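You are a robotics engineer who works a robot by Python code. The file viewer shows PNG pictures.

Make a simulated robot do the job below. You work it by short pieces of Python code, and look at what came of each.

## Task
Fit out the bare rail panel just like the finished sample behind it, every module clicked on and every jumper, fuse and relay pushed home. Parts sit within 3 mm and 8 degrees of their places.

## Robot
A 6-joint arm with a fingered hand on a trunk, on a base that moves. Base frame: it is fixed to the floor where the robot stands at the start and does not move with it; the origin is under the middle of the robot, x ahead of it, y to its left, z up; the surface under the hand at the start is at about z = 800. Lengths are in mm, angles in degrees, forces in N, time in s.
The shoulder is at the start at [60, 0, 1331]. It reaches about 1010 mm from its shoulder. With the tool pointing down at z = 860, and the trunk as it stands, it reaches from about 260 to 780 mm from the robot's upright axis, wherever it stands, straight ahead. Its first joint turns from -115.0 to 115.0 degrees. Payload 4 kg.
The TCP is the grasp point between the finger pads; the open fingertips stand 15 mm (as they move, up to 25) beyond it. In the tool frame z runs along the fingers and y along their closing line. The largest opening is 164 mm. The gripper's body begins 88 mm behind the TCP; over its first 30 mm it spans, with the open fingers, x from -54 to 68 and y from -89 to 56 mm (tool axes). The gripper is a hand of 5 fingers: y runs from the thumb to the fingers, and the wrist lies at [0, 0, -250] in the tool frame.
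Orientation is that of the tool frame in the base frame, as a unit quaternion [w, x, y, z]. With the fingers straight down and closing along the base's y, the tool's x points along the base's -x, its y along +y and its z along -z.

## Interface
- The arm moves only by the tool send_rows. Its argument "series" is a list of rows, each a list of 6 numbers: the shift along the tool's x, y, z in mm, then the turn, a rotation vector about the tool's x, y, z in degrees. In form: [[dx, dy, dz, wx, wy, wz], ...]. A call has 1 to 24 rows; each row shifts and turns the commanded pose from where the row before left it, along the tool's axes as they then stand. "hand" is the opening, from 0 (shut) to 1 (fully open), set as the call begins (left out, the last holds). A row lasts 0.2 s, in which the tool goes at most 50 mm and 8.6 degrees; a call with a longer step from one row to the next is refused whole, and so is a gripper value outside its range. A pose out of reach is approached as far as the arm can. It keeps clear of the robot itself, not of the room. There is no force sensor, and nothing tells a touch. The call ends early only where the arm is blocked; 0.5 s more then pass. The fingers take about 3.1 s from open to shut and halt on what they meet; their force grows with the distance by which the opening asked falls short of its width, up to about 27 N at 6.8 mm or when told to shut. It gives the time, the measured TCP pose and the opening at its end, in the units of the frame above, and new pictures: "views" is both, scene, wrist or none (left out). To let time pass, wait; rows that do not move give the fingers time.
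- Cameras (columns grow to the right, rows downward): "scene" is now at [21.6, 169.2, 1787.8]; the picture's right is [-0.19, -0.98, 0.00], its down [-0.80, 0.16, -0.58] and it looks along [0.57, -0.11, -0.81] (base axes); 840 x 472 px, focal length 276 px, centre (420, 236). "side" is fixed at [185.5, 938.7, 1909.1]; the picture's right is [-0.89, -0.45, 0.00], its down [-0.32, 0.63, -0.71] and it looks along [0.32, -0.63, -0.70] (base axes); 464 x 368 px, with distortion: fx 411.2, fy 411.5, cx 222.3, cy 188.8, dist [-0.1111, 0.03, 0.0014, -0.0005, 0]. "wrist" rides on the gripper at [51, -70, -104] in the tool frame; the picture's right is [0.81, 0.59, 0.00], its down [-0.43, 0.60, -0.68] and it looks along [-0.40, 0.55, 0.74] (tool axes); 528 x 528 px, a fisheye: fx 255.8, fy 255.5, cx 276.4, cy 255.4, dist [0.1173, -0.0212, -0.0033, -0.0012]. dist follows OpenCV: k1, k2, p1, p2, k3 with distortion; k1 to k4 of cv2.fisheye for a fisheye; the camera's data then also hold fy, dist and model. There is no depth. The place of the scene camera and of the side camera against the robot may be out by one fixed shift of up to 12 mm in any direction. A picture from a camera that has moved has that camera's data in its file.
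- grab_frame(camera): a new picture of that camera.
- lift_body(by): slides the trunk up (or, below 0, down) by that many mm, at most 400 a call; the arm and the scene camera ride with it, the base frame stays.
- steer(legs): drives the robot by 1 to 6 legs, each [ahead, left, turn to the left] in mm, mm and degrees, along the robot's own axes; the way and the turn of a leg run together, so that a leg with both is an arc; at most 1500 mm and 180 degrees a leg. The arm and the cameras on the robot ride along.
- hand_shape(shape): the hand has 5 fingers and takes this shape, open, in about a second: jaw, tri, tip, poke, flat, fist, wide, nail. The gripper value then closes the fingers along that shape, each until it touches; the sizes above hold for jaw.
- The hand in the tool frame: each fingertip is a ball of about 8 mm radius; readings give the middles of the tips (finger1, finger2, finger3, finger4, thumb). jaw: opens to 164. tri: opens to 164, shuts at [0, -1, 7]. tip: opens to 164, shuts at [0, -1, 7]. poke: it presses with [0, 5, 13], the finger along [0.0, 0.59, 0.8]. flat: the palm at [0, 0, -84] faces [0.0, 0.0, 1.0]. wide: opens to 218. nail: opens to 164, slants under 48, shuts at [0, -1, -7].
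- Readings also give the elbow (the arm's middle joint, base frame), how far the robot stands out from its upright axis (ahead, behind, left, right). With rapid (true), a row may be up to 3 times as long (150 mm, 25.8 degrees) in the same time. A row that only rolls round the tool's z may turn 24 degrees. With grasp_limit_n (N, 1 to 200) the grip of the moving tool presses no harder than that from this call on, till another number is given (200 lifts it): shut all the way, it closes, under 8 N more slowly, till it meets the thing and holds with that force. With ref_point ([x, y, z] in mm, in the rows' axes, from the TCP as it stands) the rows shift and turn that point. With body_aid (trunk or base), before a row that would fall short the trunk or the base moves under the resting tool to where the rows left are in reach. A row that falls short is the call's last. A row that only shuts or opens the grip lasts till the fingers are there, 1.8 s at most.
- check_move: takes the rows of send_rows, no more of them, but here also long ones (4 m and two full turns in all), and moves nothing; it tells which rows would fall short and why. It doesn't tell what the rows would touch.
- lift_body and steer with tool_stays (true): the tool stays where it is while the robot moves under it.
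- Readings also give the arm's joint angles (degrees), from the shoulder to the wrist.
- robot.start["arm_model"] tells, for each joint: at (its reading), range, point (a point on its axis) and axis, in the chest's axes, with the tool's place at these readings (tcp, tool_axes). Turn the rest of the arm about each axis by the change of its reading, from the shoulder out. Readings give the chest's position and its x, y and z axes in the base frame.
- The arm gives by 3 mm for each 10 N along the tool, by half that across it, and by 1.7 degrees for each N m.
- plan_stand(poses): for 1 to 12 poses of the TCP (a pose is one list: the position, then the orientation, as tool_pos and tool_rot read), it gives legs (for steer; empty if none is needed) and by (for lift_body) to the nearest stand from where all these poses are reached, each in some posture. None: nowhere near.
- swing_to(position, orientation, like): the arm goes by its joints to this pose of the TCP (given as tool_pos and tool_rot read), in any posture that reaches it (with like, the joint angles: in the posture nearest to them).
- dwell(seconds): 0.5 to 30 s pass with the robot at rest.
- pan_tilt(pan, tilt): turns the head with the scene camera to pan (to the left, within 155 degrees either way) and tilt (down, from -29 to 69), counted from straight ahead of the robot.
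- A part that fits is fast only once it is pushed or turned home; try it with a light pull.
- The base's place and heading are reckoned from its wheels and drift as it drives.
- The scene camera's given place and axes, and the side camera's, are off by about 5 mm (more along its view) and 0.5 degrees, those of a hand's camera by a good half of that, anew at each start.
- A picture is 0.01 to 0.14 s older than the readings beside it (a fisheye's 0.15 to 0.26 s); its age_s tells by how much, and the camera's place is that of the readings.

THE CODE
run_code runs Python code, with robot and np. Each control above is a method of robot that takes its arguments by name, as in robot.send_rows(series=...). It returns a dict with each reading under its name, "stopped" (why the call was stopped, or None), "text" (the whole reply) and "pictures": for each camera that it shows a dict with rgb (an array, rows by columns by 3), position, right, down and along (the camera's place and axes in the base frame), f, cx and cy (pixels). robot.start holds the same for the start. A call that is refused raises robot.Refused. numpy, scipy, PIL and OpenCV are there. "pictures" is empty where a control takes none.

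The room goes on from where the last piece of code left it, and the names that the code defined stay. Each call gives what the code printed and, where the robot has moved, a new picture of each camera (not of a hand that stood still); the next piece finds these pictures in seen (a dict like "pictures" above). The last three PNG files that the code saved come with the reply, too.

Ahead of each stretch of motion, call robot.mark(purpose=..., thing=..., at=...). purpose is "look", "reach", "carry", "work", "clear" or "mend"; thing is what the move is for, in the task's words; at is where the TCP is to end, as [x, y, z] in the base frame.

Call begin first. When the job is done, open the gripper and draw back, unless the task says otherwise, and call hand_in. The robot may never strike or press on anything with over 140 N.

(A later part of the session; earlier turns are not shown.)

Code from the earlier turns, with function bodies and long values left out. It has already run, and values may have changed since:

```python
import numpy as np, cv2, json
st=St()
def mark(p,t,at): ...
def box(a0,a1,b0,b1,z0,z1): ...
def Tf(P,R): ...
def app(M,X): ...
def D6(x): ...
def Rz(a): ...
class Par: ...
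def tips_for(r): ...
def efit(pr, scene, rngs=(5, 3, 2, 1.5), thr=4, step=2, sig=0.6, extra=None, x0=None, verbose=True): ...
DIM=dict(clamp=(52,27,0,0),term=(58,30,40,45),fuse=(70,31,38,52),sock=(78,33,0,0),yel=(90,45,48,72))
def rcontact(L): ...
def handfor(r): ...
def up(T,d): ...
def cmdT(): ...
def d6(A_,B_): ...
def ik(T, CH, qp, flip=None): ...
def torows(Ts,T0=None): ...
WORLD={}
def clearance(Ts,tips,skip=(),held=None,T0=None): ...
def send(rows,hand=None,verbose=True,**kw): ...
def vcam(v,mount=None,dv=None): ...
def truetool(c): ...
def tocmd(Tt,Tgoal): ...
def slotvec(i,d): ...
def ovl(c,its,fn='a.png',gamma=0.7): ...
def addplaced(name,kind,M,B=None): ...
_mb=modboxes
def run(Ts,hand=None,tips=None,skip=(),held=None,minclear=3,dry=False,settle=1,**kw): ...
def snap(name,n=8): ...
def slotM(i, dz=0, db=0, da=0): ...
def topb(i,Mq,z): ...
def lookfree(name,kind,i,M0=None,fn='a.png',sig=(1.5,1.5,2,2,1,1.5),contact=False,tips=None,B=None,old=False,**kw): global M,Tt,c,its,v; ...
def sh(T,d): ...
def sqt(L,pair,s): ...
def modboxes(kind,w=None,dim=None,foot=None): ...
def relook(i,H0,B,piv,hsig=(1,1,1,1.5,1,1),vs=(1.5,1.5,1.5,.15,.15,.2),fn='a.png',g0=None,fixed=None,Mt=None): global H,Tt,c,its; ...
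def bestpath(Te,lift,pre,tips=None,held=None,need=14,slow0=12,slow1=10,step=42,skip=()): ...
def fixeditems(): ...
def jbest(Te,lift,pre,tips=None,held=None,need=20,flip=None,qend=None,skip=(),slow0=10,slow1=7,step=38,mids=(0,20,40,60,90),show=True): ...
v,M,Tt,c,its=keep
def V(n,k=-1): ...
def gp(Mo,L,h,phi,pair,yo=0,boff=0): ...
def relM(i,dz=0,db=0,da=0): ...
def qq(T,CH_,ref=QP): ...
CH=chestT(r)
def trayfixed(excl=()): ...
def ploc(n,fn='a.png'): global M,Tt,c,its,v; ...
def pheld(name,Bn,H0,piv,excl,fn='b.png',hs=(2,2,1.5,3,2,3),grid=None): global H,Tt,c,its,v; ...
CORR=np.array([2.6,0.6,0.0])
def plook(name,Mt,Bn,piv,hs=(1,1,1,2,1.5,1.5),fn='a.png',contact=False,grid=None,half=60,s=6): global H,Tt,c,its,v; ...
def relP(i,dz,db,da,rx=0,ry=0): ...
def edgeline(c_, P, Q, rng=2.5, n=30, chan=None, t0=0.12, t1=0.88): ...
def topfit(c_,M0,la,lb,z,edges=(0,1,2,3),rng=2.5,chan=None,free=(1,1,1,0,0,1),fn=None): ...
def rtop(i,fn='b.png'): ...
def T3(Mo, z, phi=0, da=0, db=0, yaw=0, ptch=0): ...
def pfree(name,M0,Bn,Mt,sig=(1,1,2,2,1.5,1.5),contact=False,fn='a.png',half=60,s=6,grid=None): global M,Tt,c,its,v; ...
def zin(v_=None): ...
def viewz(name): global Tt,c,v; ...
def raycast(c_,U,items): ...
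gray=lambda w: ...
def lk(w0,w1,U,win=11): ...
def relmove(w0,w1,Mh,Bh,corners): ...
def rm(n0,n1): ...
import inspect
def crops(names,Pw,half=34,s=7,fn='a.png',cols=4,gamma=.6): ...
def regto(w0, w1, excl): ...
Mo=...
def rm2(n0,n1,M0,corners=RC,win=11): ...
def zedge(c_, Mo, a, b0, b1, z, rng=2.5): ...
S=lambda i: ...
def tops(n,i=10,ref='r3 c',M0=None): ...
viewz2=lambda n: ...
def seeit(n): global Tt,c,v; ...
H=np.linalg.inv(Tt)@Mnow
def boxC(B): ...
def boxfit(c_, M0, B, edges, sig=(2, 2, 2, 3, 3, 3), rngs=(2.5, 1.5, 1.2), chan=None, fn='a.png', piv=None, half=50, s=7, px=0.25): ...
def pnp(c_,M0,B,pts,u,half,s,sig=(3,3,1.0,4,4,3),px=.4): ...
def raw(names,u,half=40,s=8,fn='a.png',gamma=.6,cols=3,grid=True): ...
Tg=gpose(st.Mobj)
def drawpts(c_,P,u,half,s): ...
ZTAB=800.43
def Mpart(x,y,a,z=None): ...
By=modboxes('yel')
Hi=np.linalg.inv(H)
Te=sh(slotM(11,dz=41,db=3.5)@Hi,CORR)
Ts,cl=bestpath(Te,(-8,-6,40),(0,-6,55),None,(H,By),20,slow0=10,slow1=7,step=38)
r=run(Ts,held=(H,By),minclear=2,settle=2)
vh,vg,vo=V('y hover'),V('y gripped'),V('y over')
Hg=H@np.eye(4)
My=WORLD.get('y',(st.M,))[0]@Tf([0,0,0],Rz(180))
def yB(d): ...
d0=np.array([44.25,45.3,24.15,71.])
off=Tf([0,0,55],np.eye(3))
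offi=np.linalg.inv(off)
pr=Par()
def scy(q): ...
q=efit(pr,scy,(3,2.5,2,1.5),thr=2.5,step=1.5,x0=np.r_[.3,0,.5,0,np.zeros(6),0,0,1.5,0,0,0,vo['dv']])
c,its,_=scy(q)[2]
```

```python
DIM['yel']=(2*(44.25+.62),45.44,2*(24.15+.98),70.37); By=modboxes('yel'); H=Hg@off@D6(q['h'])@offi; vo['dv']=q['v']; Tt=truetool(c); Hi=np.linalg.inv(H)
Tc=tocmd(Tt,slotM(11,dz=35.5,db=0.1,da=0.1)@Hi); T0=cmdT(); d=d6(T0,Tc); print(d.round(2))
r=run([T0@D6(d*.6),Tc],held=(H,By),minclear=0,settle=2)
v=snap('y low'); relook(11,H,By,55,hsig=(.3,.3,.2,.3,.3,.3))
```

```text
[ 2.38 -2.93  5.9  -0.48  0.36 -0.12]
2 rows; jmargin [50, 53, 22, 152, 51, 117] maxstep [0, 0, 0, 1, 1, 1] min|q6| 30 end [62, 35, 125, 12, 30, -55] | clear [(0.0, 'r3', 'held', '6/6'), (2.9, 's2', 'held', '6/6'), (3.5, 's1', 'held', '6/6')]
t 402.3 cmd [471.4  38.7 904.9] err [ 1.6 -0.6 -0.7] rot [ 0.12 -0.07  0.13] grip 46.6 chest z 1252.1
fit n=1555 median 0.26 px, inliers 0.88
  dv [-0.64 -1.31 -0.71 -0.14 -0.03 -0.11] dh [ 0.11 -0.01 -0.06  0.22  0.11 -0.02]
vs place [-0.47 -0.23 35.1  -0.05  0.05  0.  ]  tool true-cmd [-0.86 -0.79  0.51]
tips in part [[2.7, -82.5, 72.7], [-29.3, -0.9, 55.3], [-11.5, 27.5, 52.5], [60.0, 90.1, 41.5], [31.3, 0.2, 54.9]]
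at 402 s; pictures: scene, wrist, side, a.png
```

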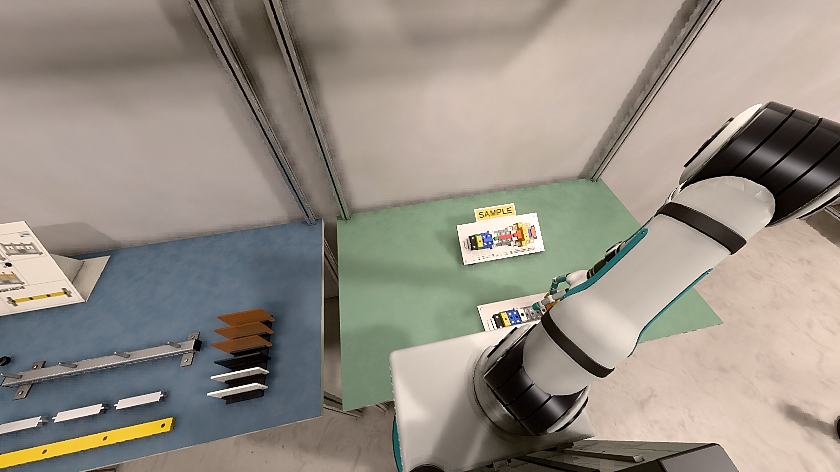

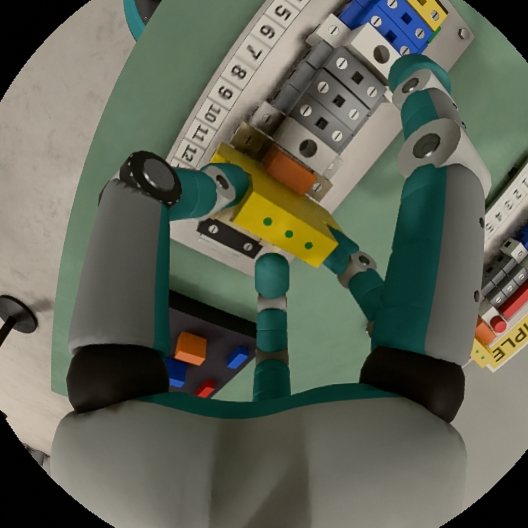

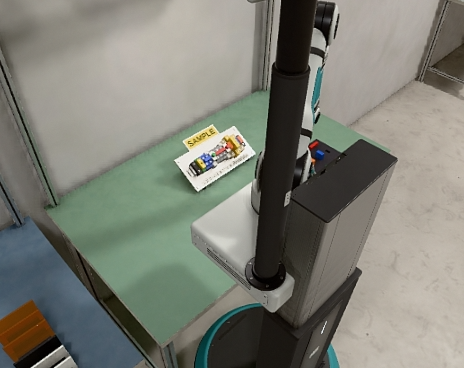

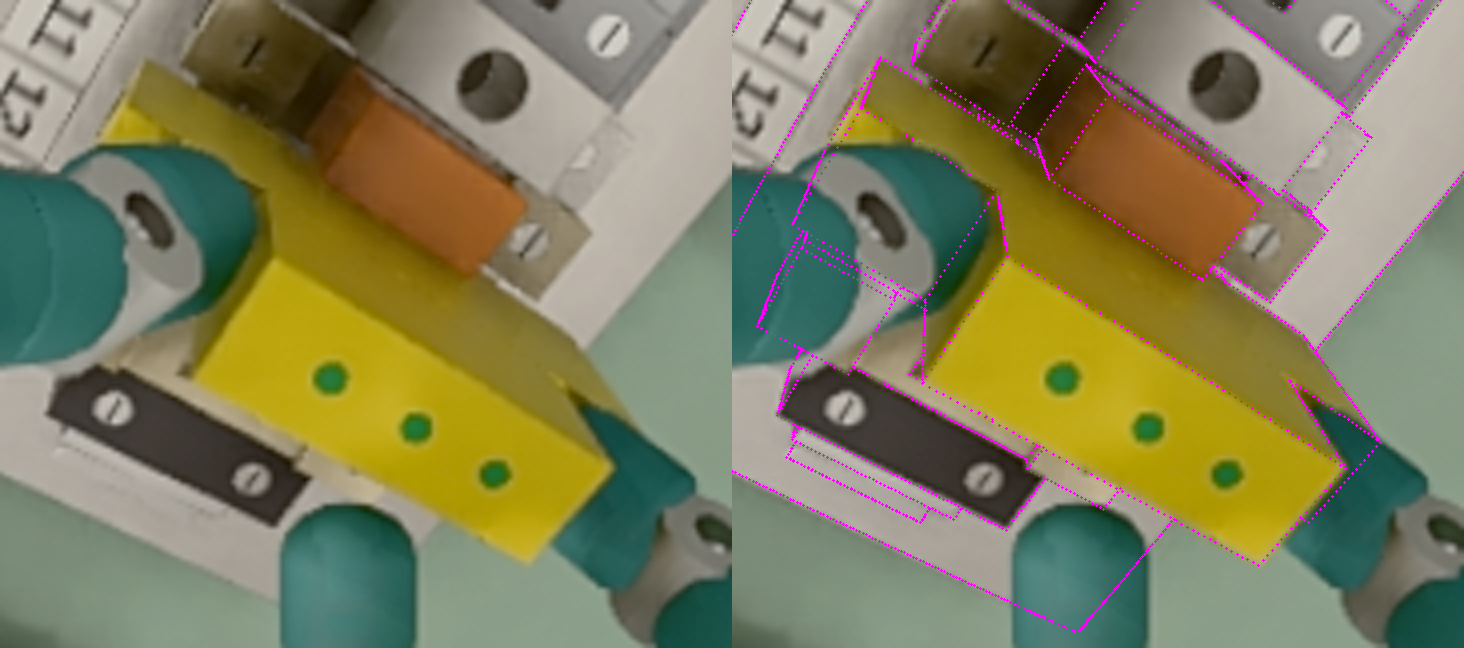

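```python
T0=cmdT(); e=slotvec(11,[0,0.5,0])
r=run([sh(T0,e+[0,0,-2]),sh(T0,e+[0,0,-5]),sh(T0,e+[0,0,-8]),sh(T0,e+[0,0,-11])],held=(H,By),minclear=-3,settle=2); print(r['fingertips'])
v=snap('y in'); relook(11,H,By,55,hsig=(.8,.8,1,1.5,1,1))
```

```text
4 rows; jmargin [50, 53, 22, 152, 51, 117] maxstep [0, 0, 0, 0, 0, 0] min|q6| 29 end [62, 37, 125, 12, 29, -55] | clear [(0.0, 'r3', 'held', '1/12'), (0.0, 's2', 'held', '9/12'), (1.2, 's1', 'held', '11/12')]
t 403.6 cmd [471.4  38.2 893.9] err [-0.3 -0.8  0.5] rot [ 0.12 -0.07  0.13] grip 46.9 chest z 1252.1
[[88.9, -28.7, 5.5], [19.1, 25.9, 5.8], [-13.6, 18.4, 4.2], [-95.6, -30.7, 1.9], [0.2, -32.3, 6.5]]
fit n=1539 median 0.24 px, inliers 0.89
  dv [-1.41 -1.57 -1.44 -0.22 -0.07 -0.13] dh [ 0.32  0.14 -0.39 -0.32  0.47 -0.67]
vs place [ 0.55  0.81 24.99 -0.33  0.56 -0.63]  tool true-cmd [-2.04 -1.45  1.79]
tips in part [[3.2, -82.8, 72.7], [-28.8, -1.6, 57.0], [-12.1, 27.3, 53.0], [58.7, 90.7, 42.8], [32.4, -0.6, 55.8]]
at 404 s; pictures: scene, wrist, side, a.png
```

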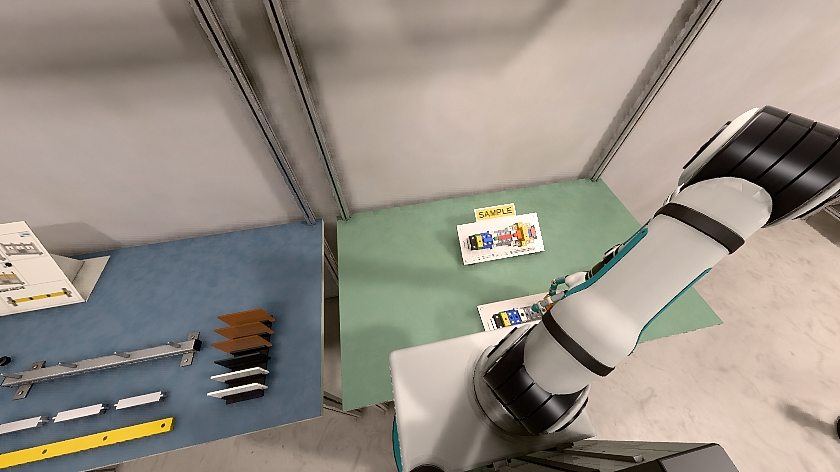

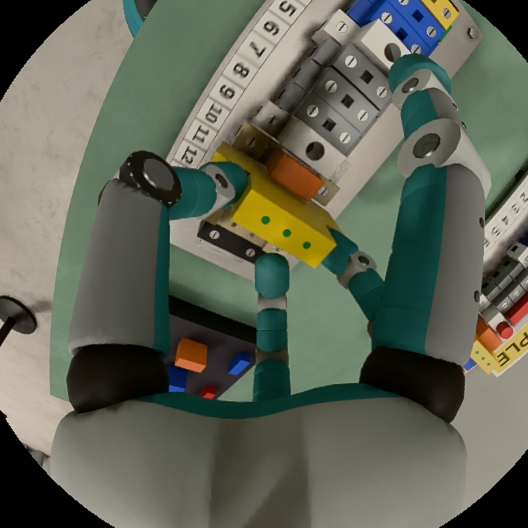

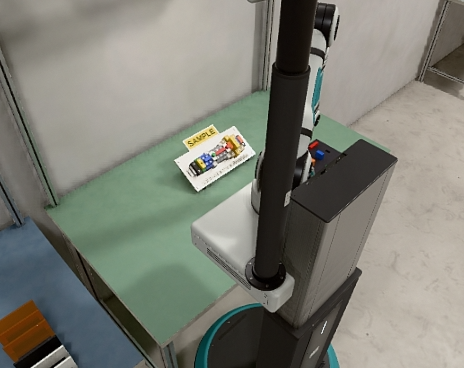

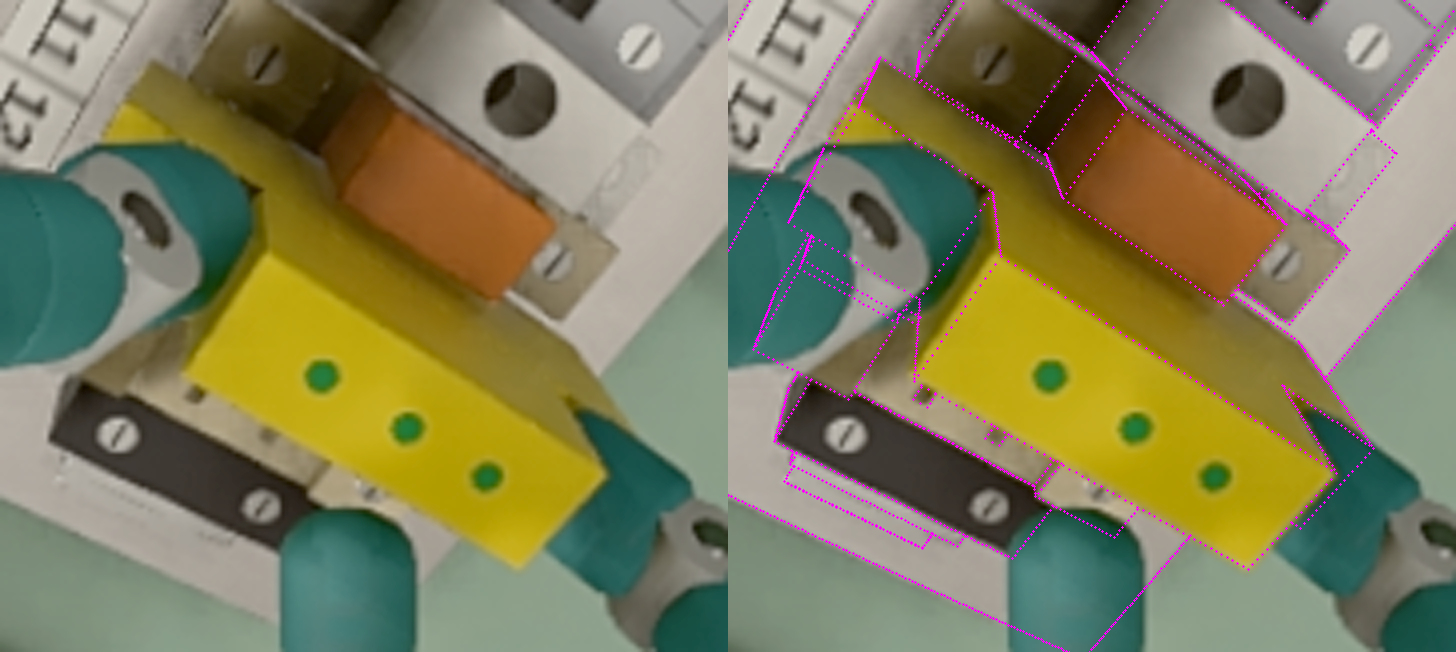

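```python
T0=cmdT(); e=slotvec(11,[-0.5,-0.6,0])
r=run([sh(T0,e+[0,0,-2]),sh(T0,e+[0,0,-7]),sh(T0,e+[0,0,-12]),sh(T0,e+[0,0,-16.5])],held=(H,By),minclear=-3,settle=2); print(r['fingertips'])
v=snap('y near rail'); relook(11,H,By,55,hsig=(.8,.8,1,1.5,1,1))
```

```text
4 rows; jmargin [50, 55, 22, 151, 53, 116] maxstep [0, 1, 0, 0, 1, 0] min|q6| 27 end [62, 39, 124, 13, 27, -56] | clear [(0.0, 'r3', 'held', '10/12'), (0.0, 's2', 'held', '1/12'), (1.2, 's1', 'held', '1/12')]
t 404.9 cmd [471.9  38.8 877.4] err [0.3 0.6 0.5] rot [ 0.12 -0.07  0.13] grip 47.0 chest z 1252.1
[[88.9, -28.7, 5.5], [19.0, 26.5, 5.3], [-13.6, 18.4, 4.2], [-95.6, -30.7, 1.9], [0.2, -32.3, 6.5]]
fit n=1670 median 0.26 px, inliers 0.89
  dv [-1.17 -1.59 -0.65 -0.18 -0.06 -0.1 ] dh [ 0.   -0.36  0.19  2.02  0.51  0.79]
vs place [-0.5   0.62  7.5   1.66  1.    0.12]  tool true-cmd [-1.91 -0.31  0.57]
tips in part [[1.9, -81.8, 75.4], [-29.4, -0.4, 57.0], [-11.7, 27.7, 51.7], [60.1, 89.7, 40.0], [32.4, -0.7, 55.9]]
at 405 s; pictures: scene, wrist, side, a.png
```

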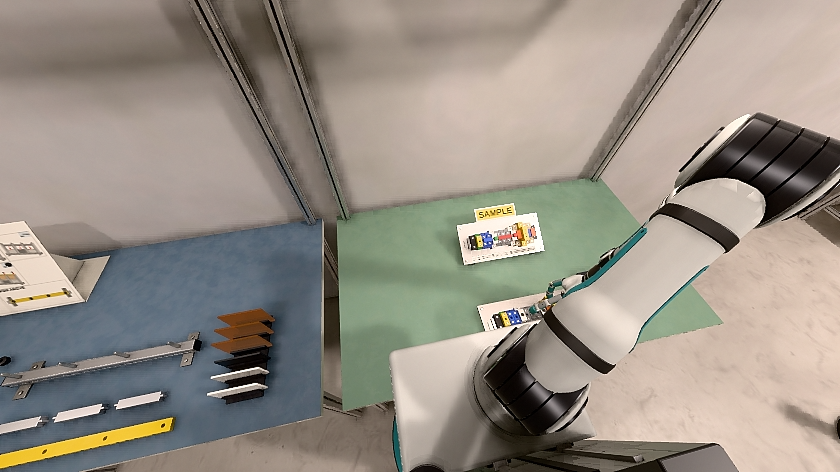

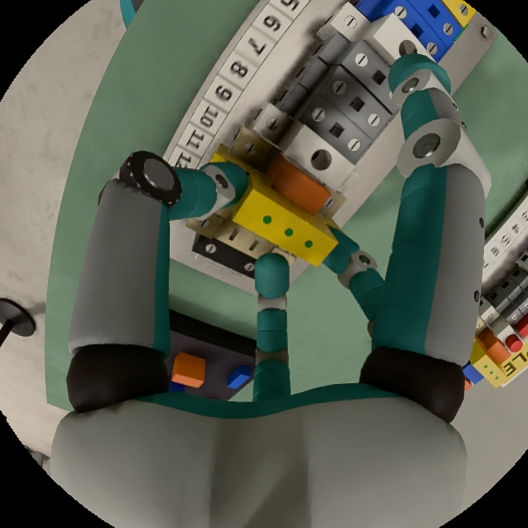

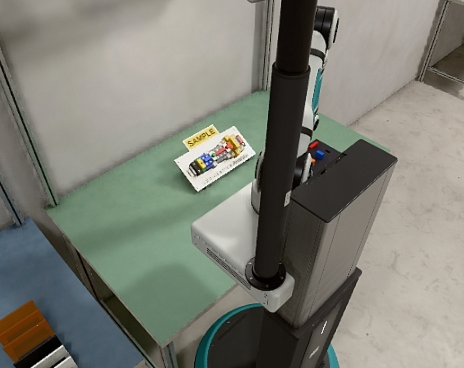

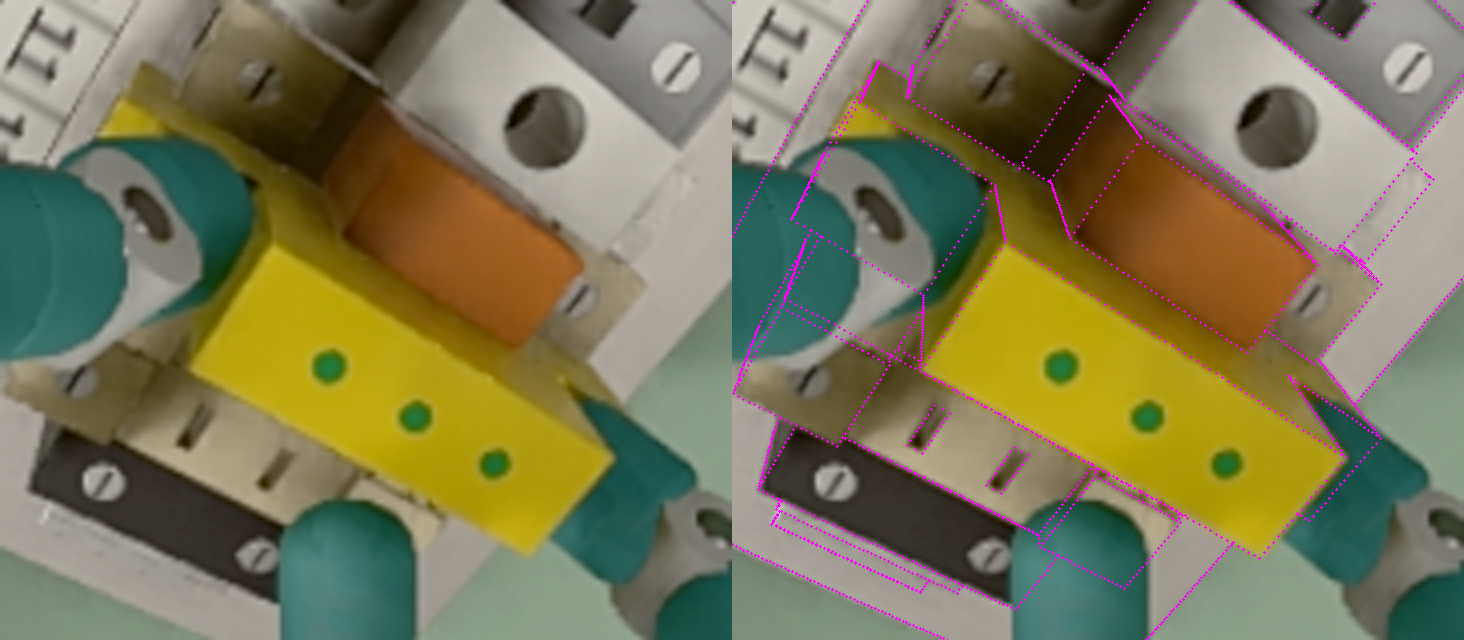

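```python
T0=cmdT(); e=slotvec(11,[0.2,0.8,0])
r=run([sh(T0,e+[0,0,-1.3]),sh(T0,e+[0,0,-3.3]),sh(T0,e+[0,0,-5.3])],held=(H,By),minclear=-3,settle=2); print(r['fingertips'])
v=snap('y set'); v['contact']=True; relook(11,H,By,55,hsig=(.8,.8,1,1.5,1,1)); print('top',topb(11,Tt@H,70.4).round(2))
```

```text
3 rows; jmargin [50, 58, 23, 151, 54, 116] maxstep [0, 0, 0, 0, 0, 0] min|q6| 26 end [62, 40, 124, 13, 26, -56] | clear [(0.0, 'panel', 'held', '4/9'), (0.0, 's1', 'held', '3/9'), (0.2, 'r3', 'held', '1/9')]
t 406.0 cmd [471.7  38.  872.1] err [ 0.7 -0.5  1. ] rot [ 0.28 -0.07  0.13] grip 46.9 chest z 1252.1
[[88.9, -28.7, 5.5], [19.0, 26.5, 5.3], [-13.6, 18.4, 4.2], [-95.6, -30.7, 1.9], [0.2, -30.7, 5.4]]
fit n=1585 median 0.25 px, inliers 0.88
  dv [-1.31 -1.89 -0.97 -0.23 -0.16 -0.08] dh [-0.46  0.06  0.39 -2.49 -0.27  0.52]
vs place [-0.61  0.14  3.89 -0.81  0.76  0.63]  tool true-cmd [-1.84 -1.35  1.88]
tips in part [[1.7, -82.6, 71.4], [-28.9, -0.3, 56.7], [-11.0, 27.9, 52.6], [61.3, 89.7, 43.2], [31.3, -0.4, 56.3]]
top [ 0.32  1.14 74.28]
at 406 s; pictures: scene, wrist, side, a.png
```

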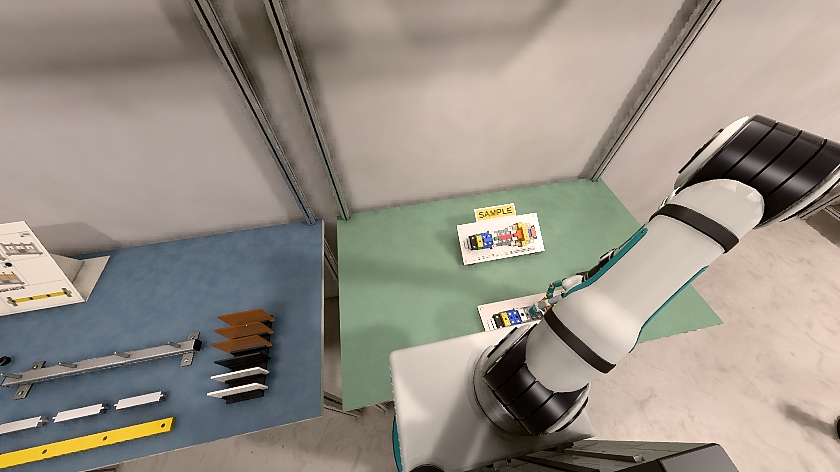

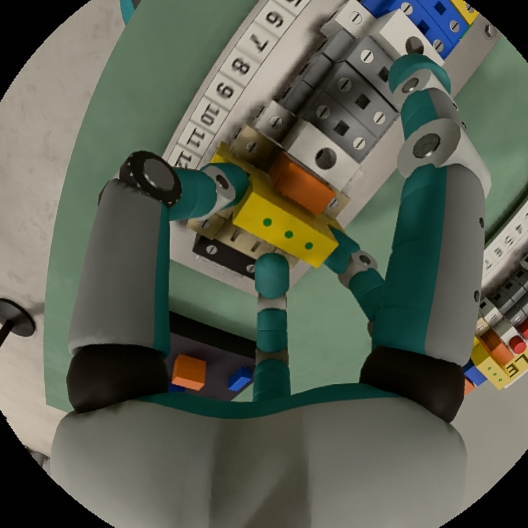

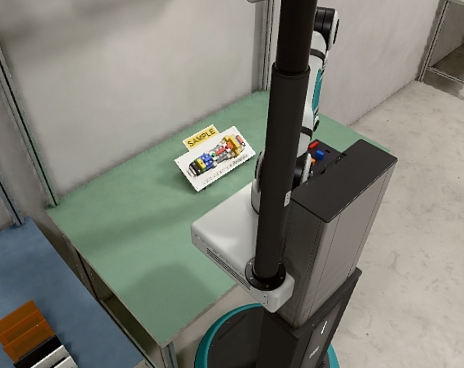

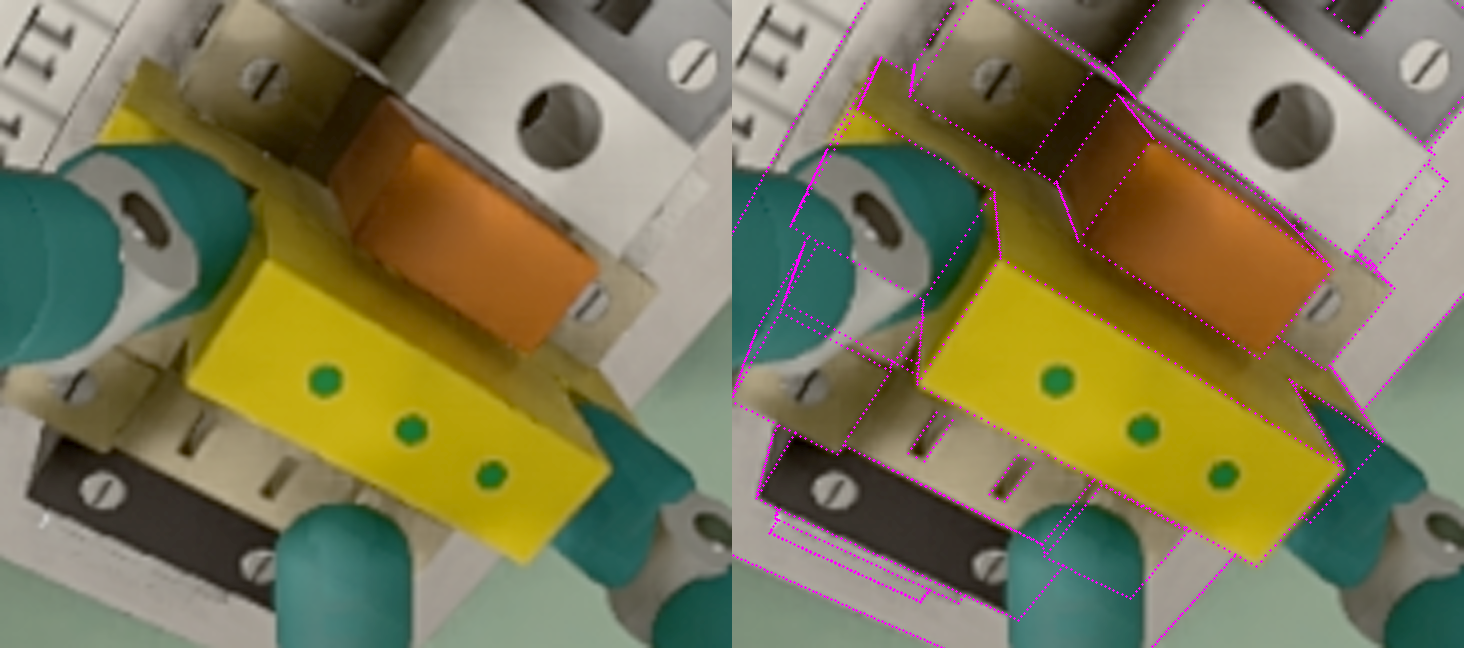

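```python
mark('work','yellow module',st.P+[0,0,-11.5]); T0=cmdT(); TY0=T0.copy(); e=slotvec(11,[0,-0.4,0])
r=run([sh(T0,e*.5+[0,0,-2.5]),sh(T0,e+[0,0,-5])],minclear=-12,settle=2); print(r['fingertips'])
lookfree('y press 1','yel',11,slotM(11,dz=1.5,db=.3),contact=True,sig=(.7,1,2.5,1,.8,.8),fn='b.png'); print('top',(topb(11,M,70.4)-[0,0,70.4]).round(2))
```

```text
2 rows; jmargin [50, 59, 24, 150, 55, 115] maxstep [0, 0, 0, 0, 1, 0] min|q6| 26 end [62, 41, 123, 14, 26, -57] | clear [(9.1, 'r3', 'f2', '6/6'), (11.0, 's1', 'f3', '6/6'), (11.2, 's3', 'f3', '6/6')]
t 406.9 cmd [471.7  38.4 867.1] err [0.7 0.9 3.2] rot [0.11 0.09 0.15] grip 47.4 chest z 1252.2
[[88.9, -28.7, 5.5], [19.5, 26.6, 7.2], [-13.6, 18.4, 4.2], [-95.6, -30.7, 1.9], [0.2, -30.7, 5.4]]
fit n=1228 median 0.25 px, inliers 0.88
module vs slot [ 0.11 -0.13  0.69 -0.55  0.11  0.57] true-cmd [-1.83 -1.44  2.98] dv [-2.43 -1.85  0.32 -0.25 -0.01 -0.05]
tips in slot [[2.8, -81.8, 72.6], [-29.0, -0.7, 55.3], [-11.2, 28.3, 52.3], [60.3, 90.7, 41.1], [31.4, 0.5, 55.9]]
top [0.24 0.55 0.69]
at 407 s; pictures: scene, wrist, side, b.png
```

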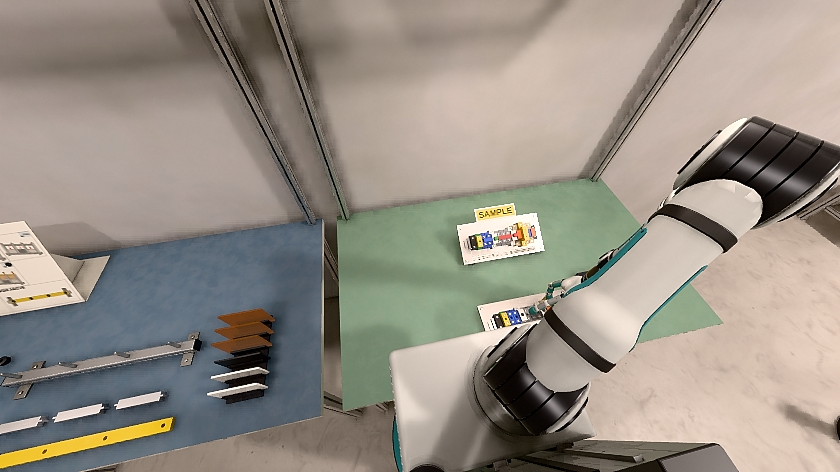

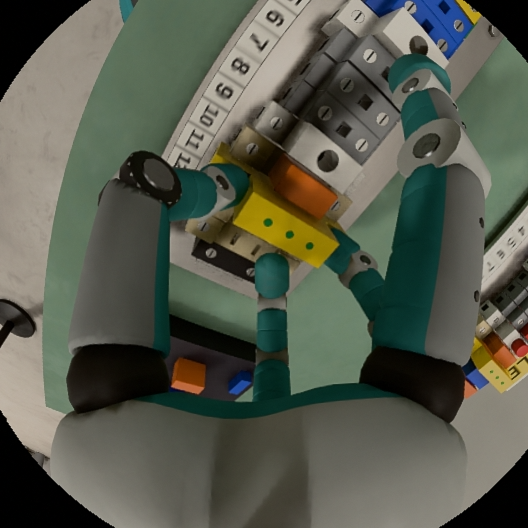

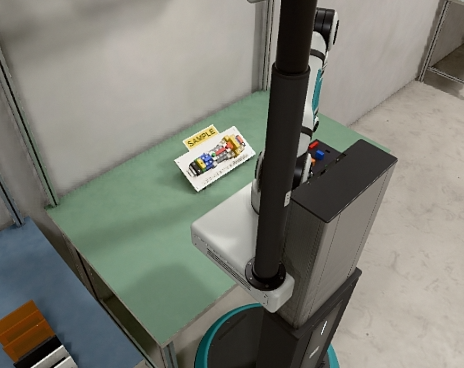

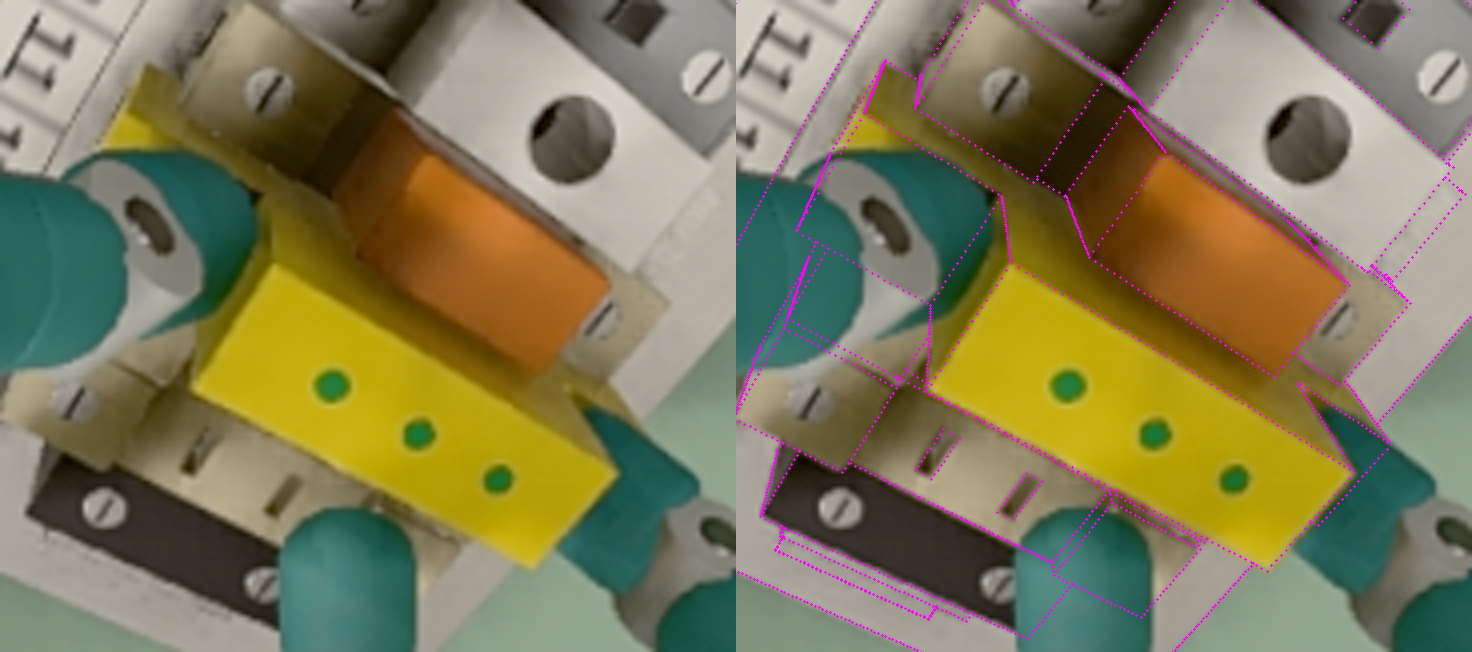

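```python
T0=cmdT()
r=run([up(T0,-2.7),up(T0,-5.5)],minclear=-14,settle=2); print(r['fingertips'])
lookfree('y press 2','yel',11,slotM(11,dz=0,db=.2),contact=True,sig=(.7,1,2.5,1,.8,.8),fn='b.png'); print('top',(topb(11,M,70.4)-[0,0,70.4]).round(2))
H=np.linalg.inv(Tt)@M
```

```text
2 rows; jmargin [50, 60, 24, 150, 56, 115] maxstep [0, 1, 0, 0, 1, 0] min|q6| 25 end [62, 42, 123, 14, 25, -57] | clear [(6.1, 's1', 'f3', '6/6'), (6.3, 's3', 'f3', '6/6'), (8.6, 's2', 'f2', '6/6')]
t 407.8 cmd [471.7  38.4 861.6] err [ 0.8 -0.6  7.3] rot [0.28 0.1  0.04] grip 49.8 chest z 1253.1
[[88.9, -28.7, 5.5], [18.8, 27.4, 5.4], [-13.6, 18.4, 4.2], [-95.6, -30.7, 1.9], [-0.2, -30.9, 5.3]]
fit n=1228 median 0.25 px, inliers 0.88
module vs slot [ 0.   -0.15  0.51 -0.5   0.03  0.62] true-cmd [-2.07 -1.23  7.87] dv [-1.66 -1.37 -0.36 -0.26 -0.11 -0.07]
tips in slot [[2.9, -81.9, 72.2], [-29.3, 0.3, 56.2], [-10.9, 28.1, 51.6], [60.7, 90.4, 40.4], [32.0, 0.6, 55.4]]
top [0.03 0.47 0.51]
at 408 s; pictures: scene, wrist, side, b.png
```

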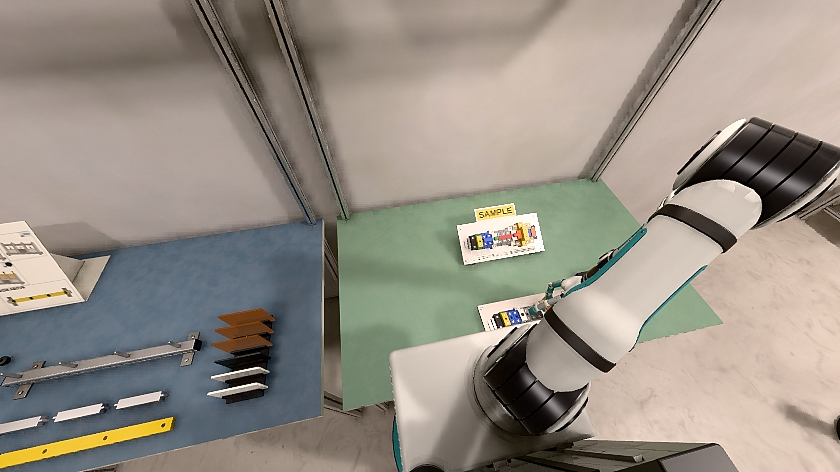

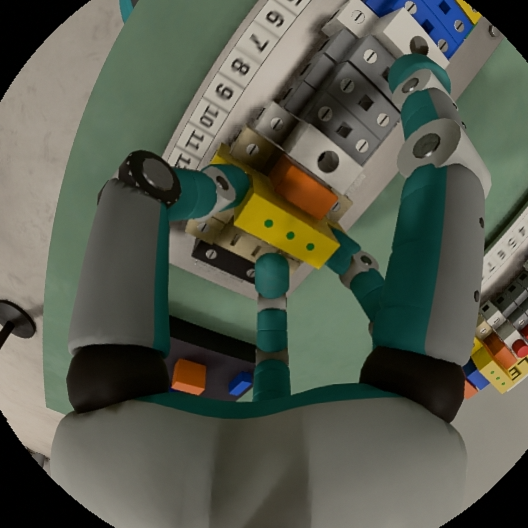

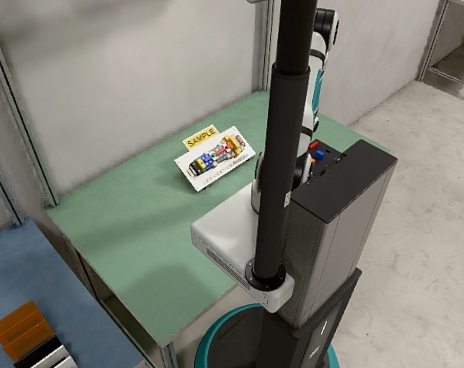

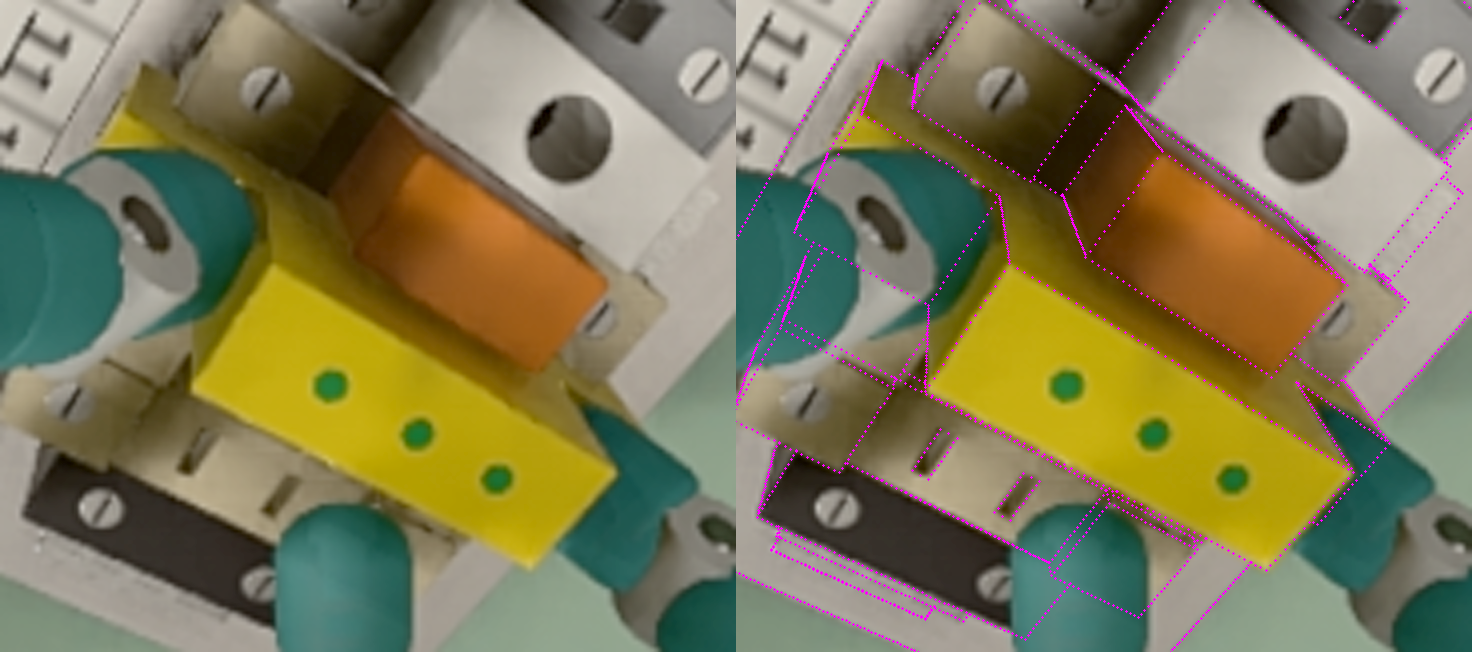

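```python
T0=cmdT(); r=run([up(T0,4),up(T0,7.5),up(T0,9.2),up(T0,10.6)],minclear=-14,settle=2); print(r['fingertips'])
lookfree('y pulled','yel',11,slotM(11,dz=1,db=.1),contact=True,sig=(.7,1,2.5,1,.8,.8),fn='b.png'); print('top',(topb(11,M,70.4)-[0,0,70.4]).round(2))
LED=np.array([[a,0,70.4] for a in(-12,0,12)]); rm2('y press 2','y pulled',slotM(11,dz=.5,db=.4),corners=LED)
```

```text
4 rows; jmargin [50, 58, 23, 150, 55, 115] maxstep [0, 1, 0, 0, 1, 0] min|q6| 26 end [62, 40, 124, 13, 26, -56] | clear [(7.2, 's1', 'f3', '1/12'), (7.4, 's3', 'f3', '1/12'), (9.5, 'r3', 'f2', '4/12')]
t 409.2 cmd [471.7  38.4 872.2] err [ 0.9 -0.2 -1.4] rot [ 0.04 -0.15  0.12] grip 47.8 chest z 1252.4
[[88.9, -28.7, 5.5], [17.5, 28.2, 6.9], [-13.6, 18.4, 4.2], [-95.6, -30.7, 1.9], [-0.3, -31.3, 6.4]]
fit n=1200 median 0.25 px, inliers 0.89
module vs slot [-0.11  0.14  0.59  0.15  0.05  0.11] true-cmd [-2.32 -0.23 -0.8 ] dv [-0.89 -2.21 -0.46 -0.18 -0.09 -0.1 ]
tips in slot [[3.5, -83.0, 73.7], [-29.4, 0.4, 56.5], [-10.8, 27.1, 53.7], [60.6, 89.7, 42.5], [32.7, -0.5, 56.1]]
top [-0.05 -0.04  0.59]
y press 2 -> y pulled n 170 res 0.11 hand moved [-0.28  0.95  1.98] px vs fixed [[0.550000011920929, -0.23999999463558197], [0.75, -0.3100000023841858], [0.8399999737739563, -0.8199999928474426]] px per mm (a,b,z) [[-1.53, -0.89], [-1.26, 1.48], [0.48, 1.07]]
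at 409 s; pictures: scene, wrist, side, b.png
```

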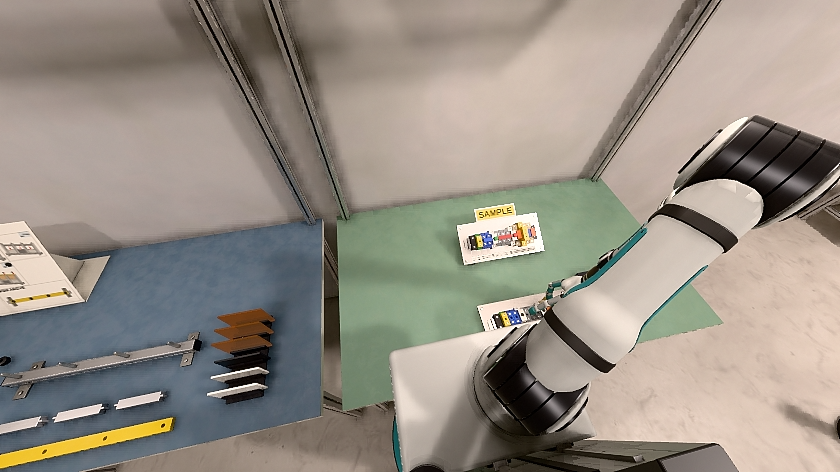

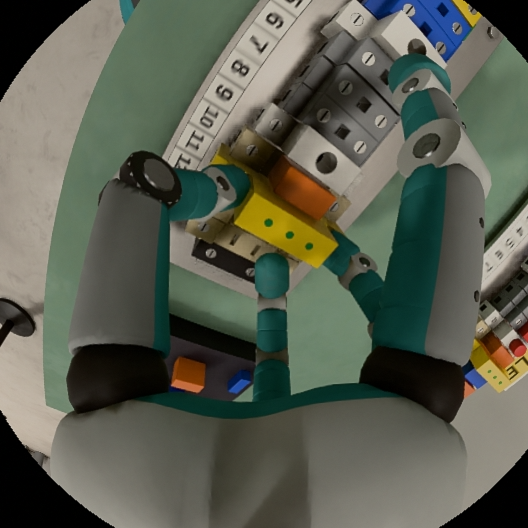

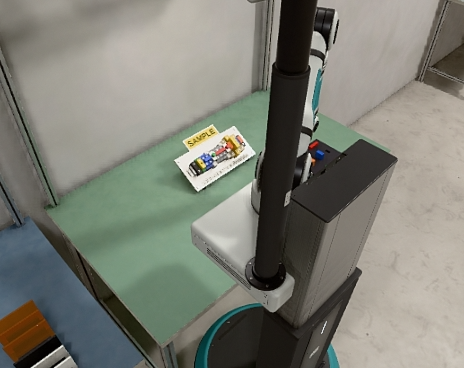

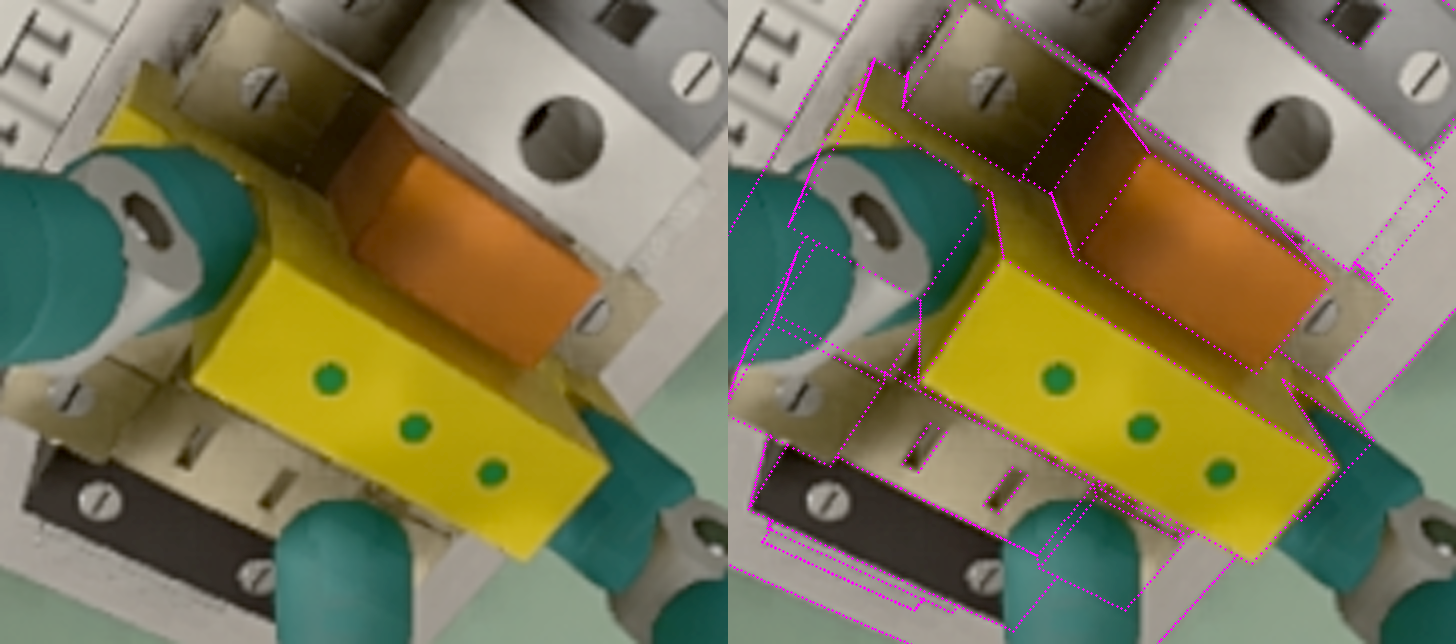

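```python
addplaced('y','yel',slotM(11,dz=.5,db=.15),By)
def relS(i,dz=0,db=0,da=0): return relM(i,dz=1.2+dz,db=db,da=da)
L=30
for phi_ in(8,11,14):
  for bo in(2,3):
    Tg=gp(relS(12),30,20,phi_,'A',0,bo); 
    print(phi_,bo,app(np.linalg.inv(relS(12))@Tg,tips_for(rcontact(30))).round(1)[[1,2,4]].tolist(),clearance([Tg,up(Tg,-3)],sqt(30,'A',.7))[:3],clearance([Tg],tips_for(rcontact(30)+4))[:1],qq(Tg))
Mo=WORLD['r2'][0]; print(Mo.round(2)); Tg=gp(Mo,30,20,11,'A',0,2.7); print(clearance([Tg],tips_for(rcontact(30)+6),skip=('r2',)),qq(Tg),clearance([Tg],sqt(30,'A',.7),skip=('r2',)))
```

```text
Traceback (most recent call last):
  File "code306", line 7, in <module>
    print(phi_,bo,app(np.linalg.inv(relS(12))@Tg,tips_for(rcontact(30))).round(1)[[1,2,4]].tolist(),clearance([Tg,up(Tg,-3)],sqt(30,'A',.7))[:3],clearance([Tg],tips_for(rcontact(30)+4))[:1],qq(Tg))
                                                                                                                                                                                              ~~^^^^
TypeError: qq() missing 1 required positional argument: 'CH_'
at 409 s; pictures: none, as the robot has not moved
```

```python
QQ=lambda T:(lambda q:None if q is None else q[[0,1,3,4,5,6]].round().astype(int).tolist())(ik(T,CH,np.array(st.r['joint angles'])))
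for phi_ in(8,11,14):
  for bo in(2,3):
    Tg=gp(relS(12),30,20,phi_,'A',0,bo); 
    print(phi_,bo,app(np.linalg.inv(relS(12))@Tg,tips_for(rcontact(30))).round(1)[[1,2,4]].tolist(),clearance([Tg,up(Tg,-3)],sqt(30,'A',.7))[:3],clearance([Tg],tips_for(rcontact(30)+4))[:1],QQ(Tg))
Mo=WORLD['r2'][0]; print(Mo.round(2)); Tg=gp(Mo,30,20,11,'A',0,2.7); print(clearance([Tg],tips_for(rcontact(30)+6),skip=('r2',)),QQ(Tg),clearance([Tg],sqt(30,'A',.7),skip=('r2',)))
```

```text
8 2 [[-23.0, 2.0, 20.0], [-14.2, 28.8, 16.2], [23.0, 2.0, 20.0]] [(2.9, 'y', 'th', '3/4'), (6.4, 's1', 'f2', '4/4'), (7.2, 's3', 'f3', '4/4')] [(2.2, 'y', 'th', '1/1')] [62, 41, 122, 9, 24, -52]
8 3 [[-23.0, 3.0, 20.0], [-14.2, 29.8, 16.2], [23.0, 3.0, 20.0]] [(3.9, 'y', 'th', '1/4'), (6.4, 's1', 'f2', '4/4'), (7.2, 's3', 'f3', '4/4')] [(3.2, 'y', 'th', '1/1')] [62, 41, 122, 9, 24, -52]
11 2 [[-23.0, 2.0, 20.0], [-14.2, 28.5, 14.8], [23.0, 2.0, 20.0]] [(3.3, 'y', 'th', '1/4'), (6.1, 's3', 'f3', '4/4'), (6.3, 's1', 'f2', '4/4')] [(2.2, 'y', 'th', '1/1')] [62, 43, 120, 11, 27, -54]
11 3 [[-23.0, 3.0, 20.0], [-14.2, 29.5, 14.8], [23.0, 3.0, 20.0]] [(4.3, 'y', 'th', '2/4'), (6.1, 's3', 'f3', '4/4'), (6.3, 's1', 'f2', '4/4')] [(3.2, 'y', 'th', '1/1')] [62, 43, 120, 11, 28, -54]
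14 2 [[-23.0, 2.0, 20.0], [-14.2, 28.2, 13.5], [23.0, 2.0, 20.0]] [(3.5, 'y', 'th', '1/4'), (5.0, 's3', 'f3', '4/4'), (6.3, 's1', 'f2', '4/4')] [(2.2, 'y', 'th', '1/1')] [63, 44, 118, 12, 31, -56]
14 3 [[-23.0, 3.0, 20.0], [-14.2, 29.2, 13.5], [23.0, 3.0, 20.0]] [(4.5, 'y', 'th', '3/4'), (5.0, 's3', 'f3', '4/4'), (6.2, 'k2', 'f3', '4/4')] [(3.2, 'y', 'th', '1/1')] [63, 44, 118, 12, 31, -56]
[[-1.0000e+00 -1.0000e-02  0.0000e+00  5.0123e+02]
 [ 1.0000e-02 -1.0000e+00  0.0000e+00 -2.1206e+02]
 [ 0.0000e+00  0.0000e+00  1.0000e+00  8.2596e+02]
 [ 0.0000e+00  0.0000e+00  0.0000e+00  1.0000e+00]]
[(5.9, 'tray', 'f3', '1/1'), (20.9, 'jr', 'f2', '1/1'), (24.6, 'fr', 'th', '1/1'), (25.3, 'fg', 'th', '1/1')] [70, 68, 66, 4, 56, -55] [(2.0, 'tray', 'f4', '1/1'), (20.3, 'r1', 'f1', '1/1'), (24.4, 'jr', 'f2', '1/1'), (27.2, 'fr', 'th', '1/1')]
at 409 s; pictures: none, as the robot has not moved
```

```python
st.obj='y'; st.gr=(50.2,55,12); mark('clear','yellow module',st.P+[0,0,30])
T0=cmdT(); r=send(torows([up(T0,-1.5)])+[[0]*6],hand=handfor(rcontact(50.2)+3),verbose=False); print(r['fingertips'])
ro=rcontact(30)+6; Tg=gp(WORLD['r2'][0],30,21,8,'A',0,3); Te=sh(up(Tg,21),[2.2,2.5,0])
Ts,cl=jbest(Te,(0,0,42),(0,0,14),tips=tips_for(rcontact(50.2)+3),need=14)
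mark('reach','blue relay',Tg[:3,3])
r=run(Ts[:3],tips=tips_for(rcontact(50.2)+3),minclear=-1,settle=0)
r=run(Ts[3:],hand=handfor(ro),tips=tips_for(rcontact(50.2)+3),minclear=4,settle=2)
ploc('r2'); st.dvl=v['dv']
```

```text
[[88.9, -28.7, 5.5], [19.6, 30.1, 5.9], [-14.9, 20.8, 3.0], [-95.6, -30.7, 1.9], [0.3, -33.9, 5.5]]
0 10 [(21.8, 'r2', 'f3', '43/43'), (25.6, 'r1', 'f3', '32/43')]
3 rows; jmargin [49, 54, 23, 151, 46, 116] maxstep [1, 3, 6, 1, 4, 1] min|q6| 26 end [63, 39, 116, 10, 35, -54] | clear [(2.5, 'y', 'f2', '1/9'), (13.4, 's3', 'f3', '1/9'), (13.7, 'r3', 'f2', '1/9')]
t 411.2 cmd [488.1 -15.6 906.8] err [ 0.7  0.3 -0.1] rot [0.3  0.03 0.09] grip 59.7 chest z 1252.5
7 rows; jmargin [43, 60, 38, 155, 28, 118] maxstep [1, 4, 8, 1, 3, 0] min|q6| 35 end [69, 63, 72, 4, 53, -53] | clear [(16.2, 'r2', 'th', '21/21'), (25.9, 'r1', 'f3', '9/21'), (28.7, 'tray', 'f3', '21/21')]
t 413.2 cmd [ 503.4 -220.9  873.4] err [-0.5  0.5 -0.9] rot [ 0.19 -0.11 -0.11] grip 44.9 chest z 1251.7
fit n=617 median 0.13 px, inliers 0.97
dv [-2.55 -0.38  0.14  0.07 -0.07 -0.05] part [ 0.1   0.13 -0.18 -0.23 -0.28  0.4 ] true-cmd [-1.38 -1.9  -0.41]
tips in part [[-1.4, -105.0, 73.4], [-30.2, 0.7, 42.0], [-18.9, 34.5, 38.2], [67.8, 105.1, 43.0], [28.5, 0.1, 41.9]]
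at 413 s; pictures: scene, wrist, side, a.png
```

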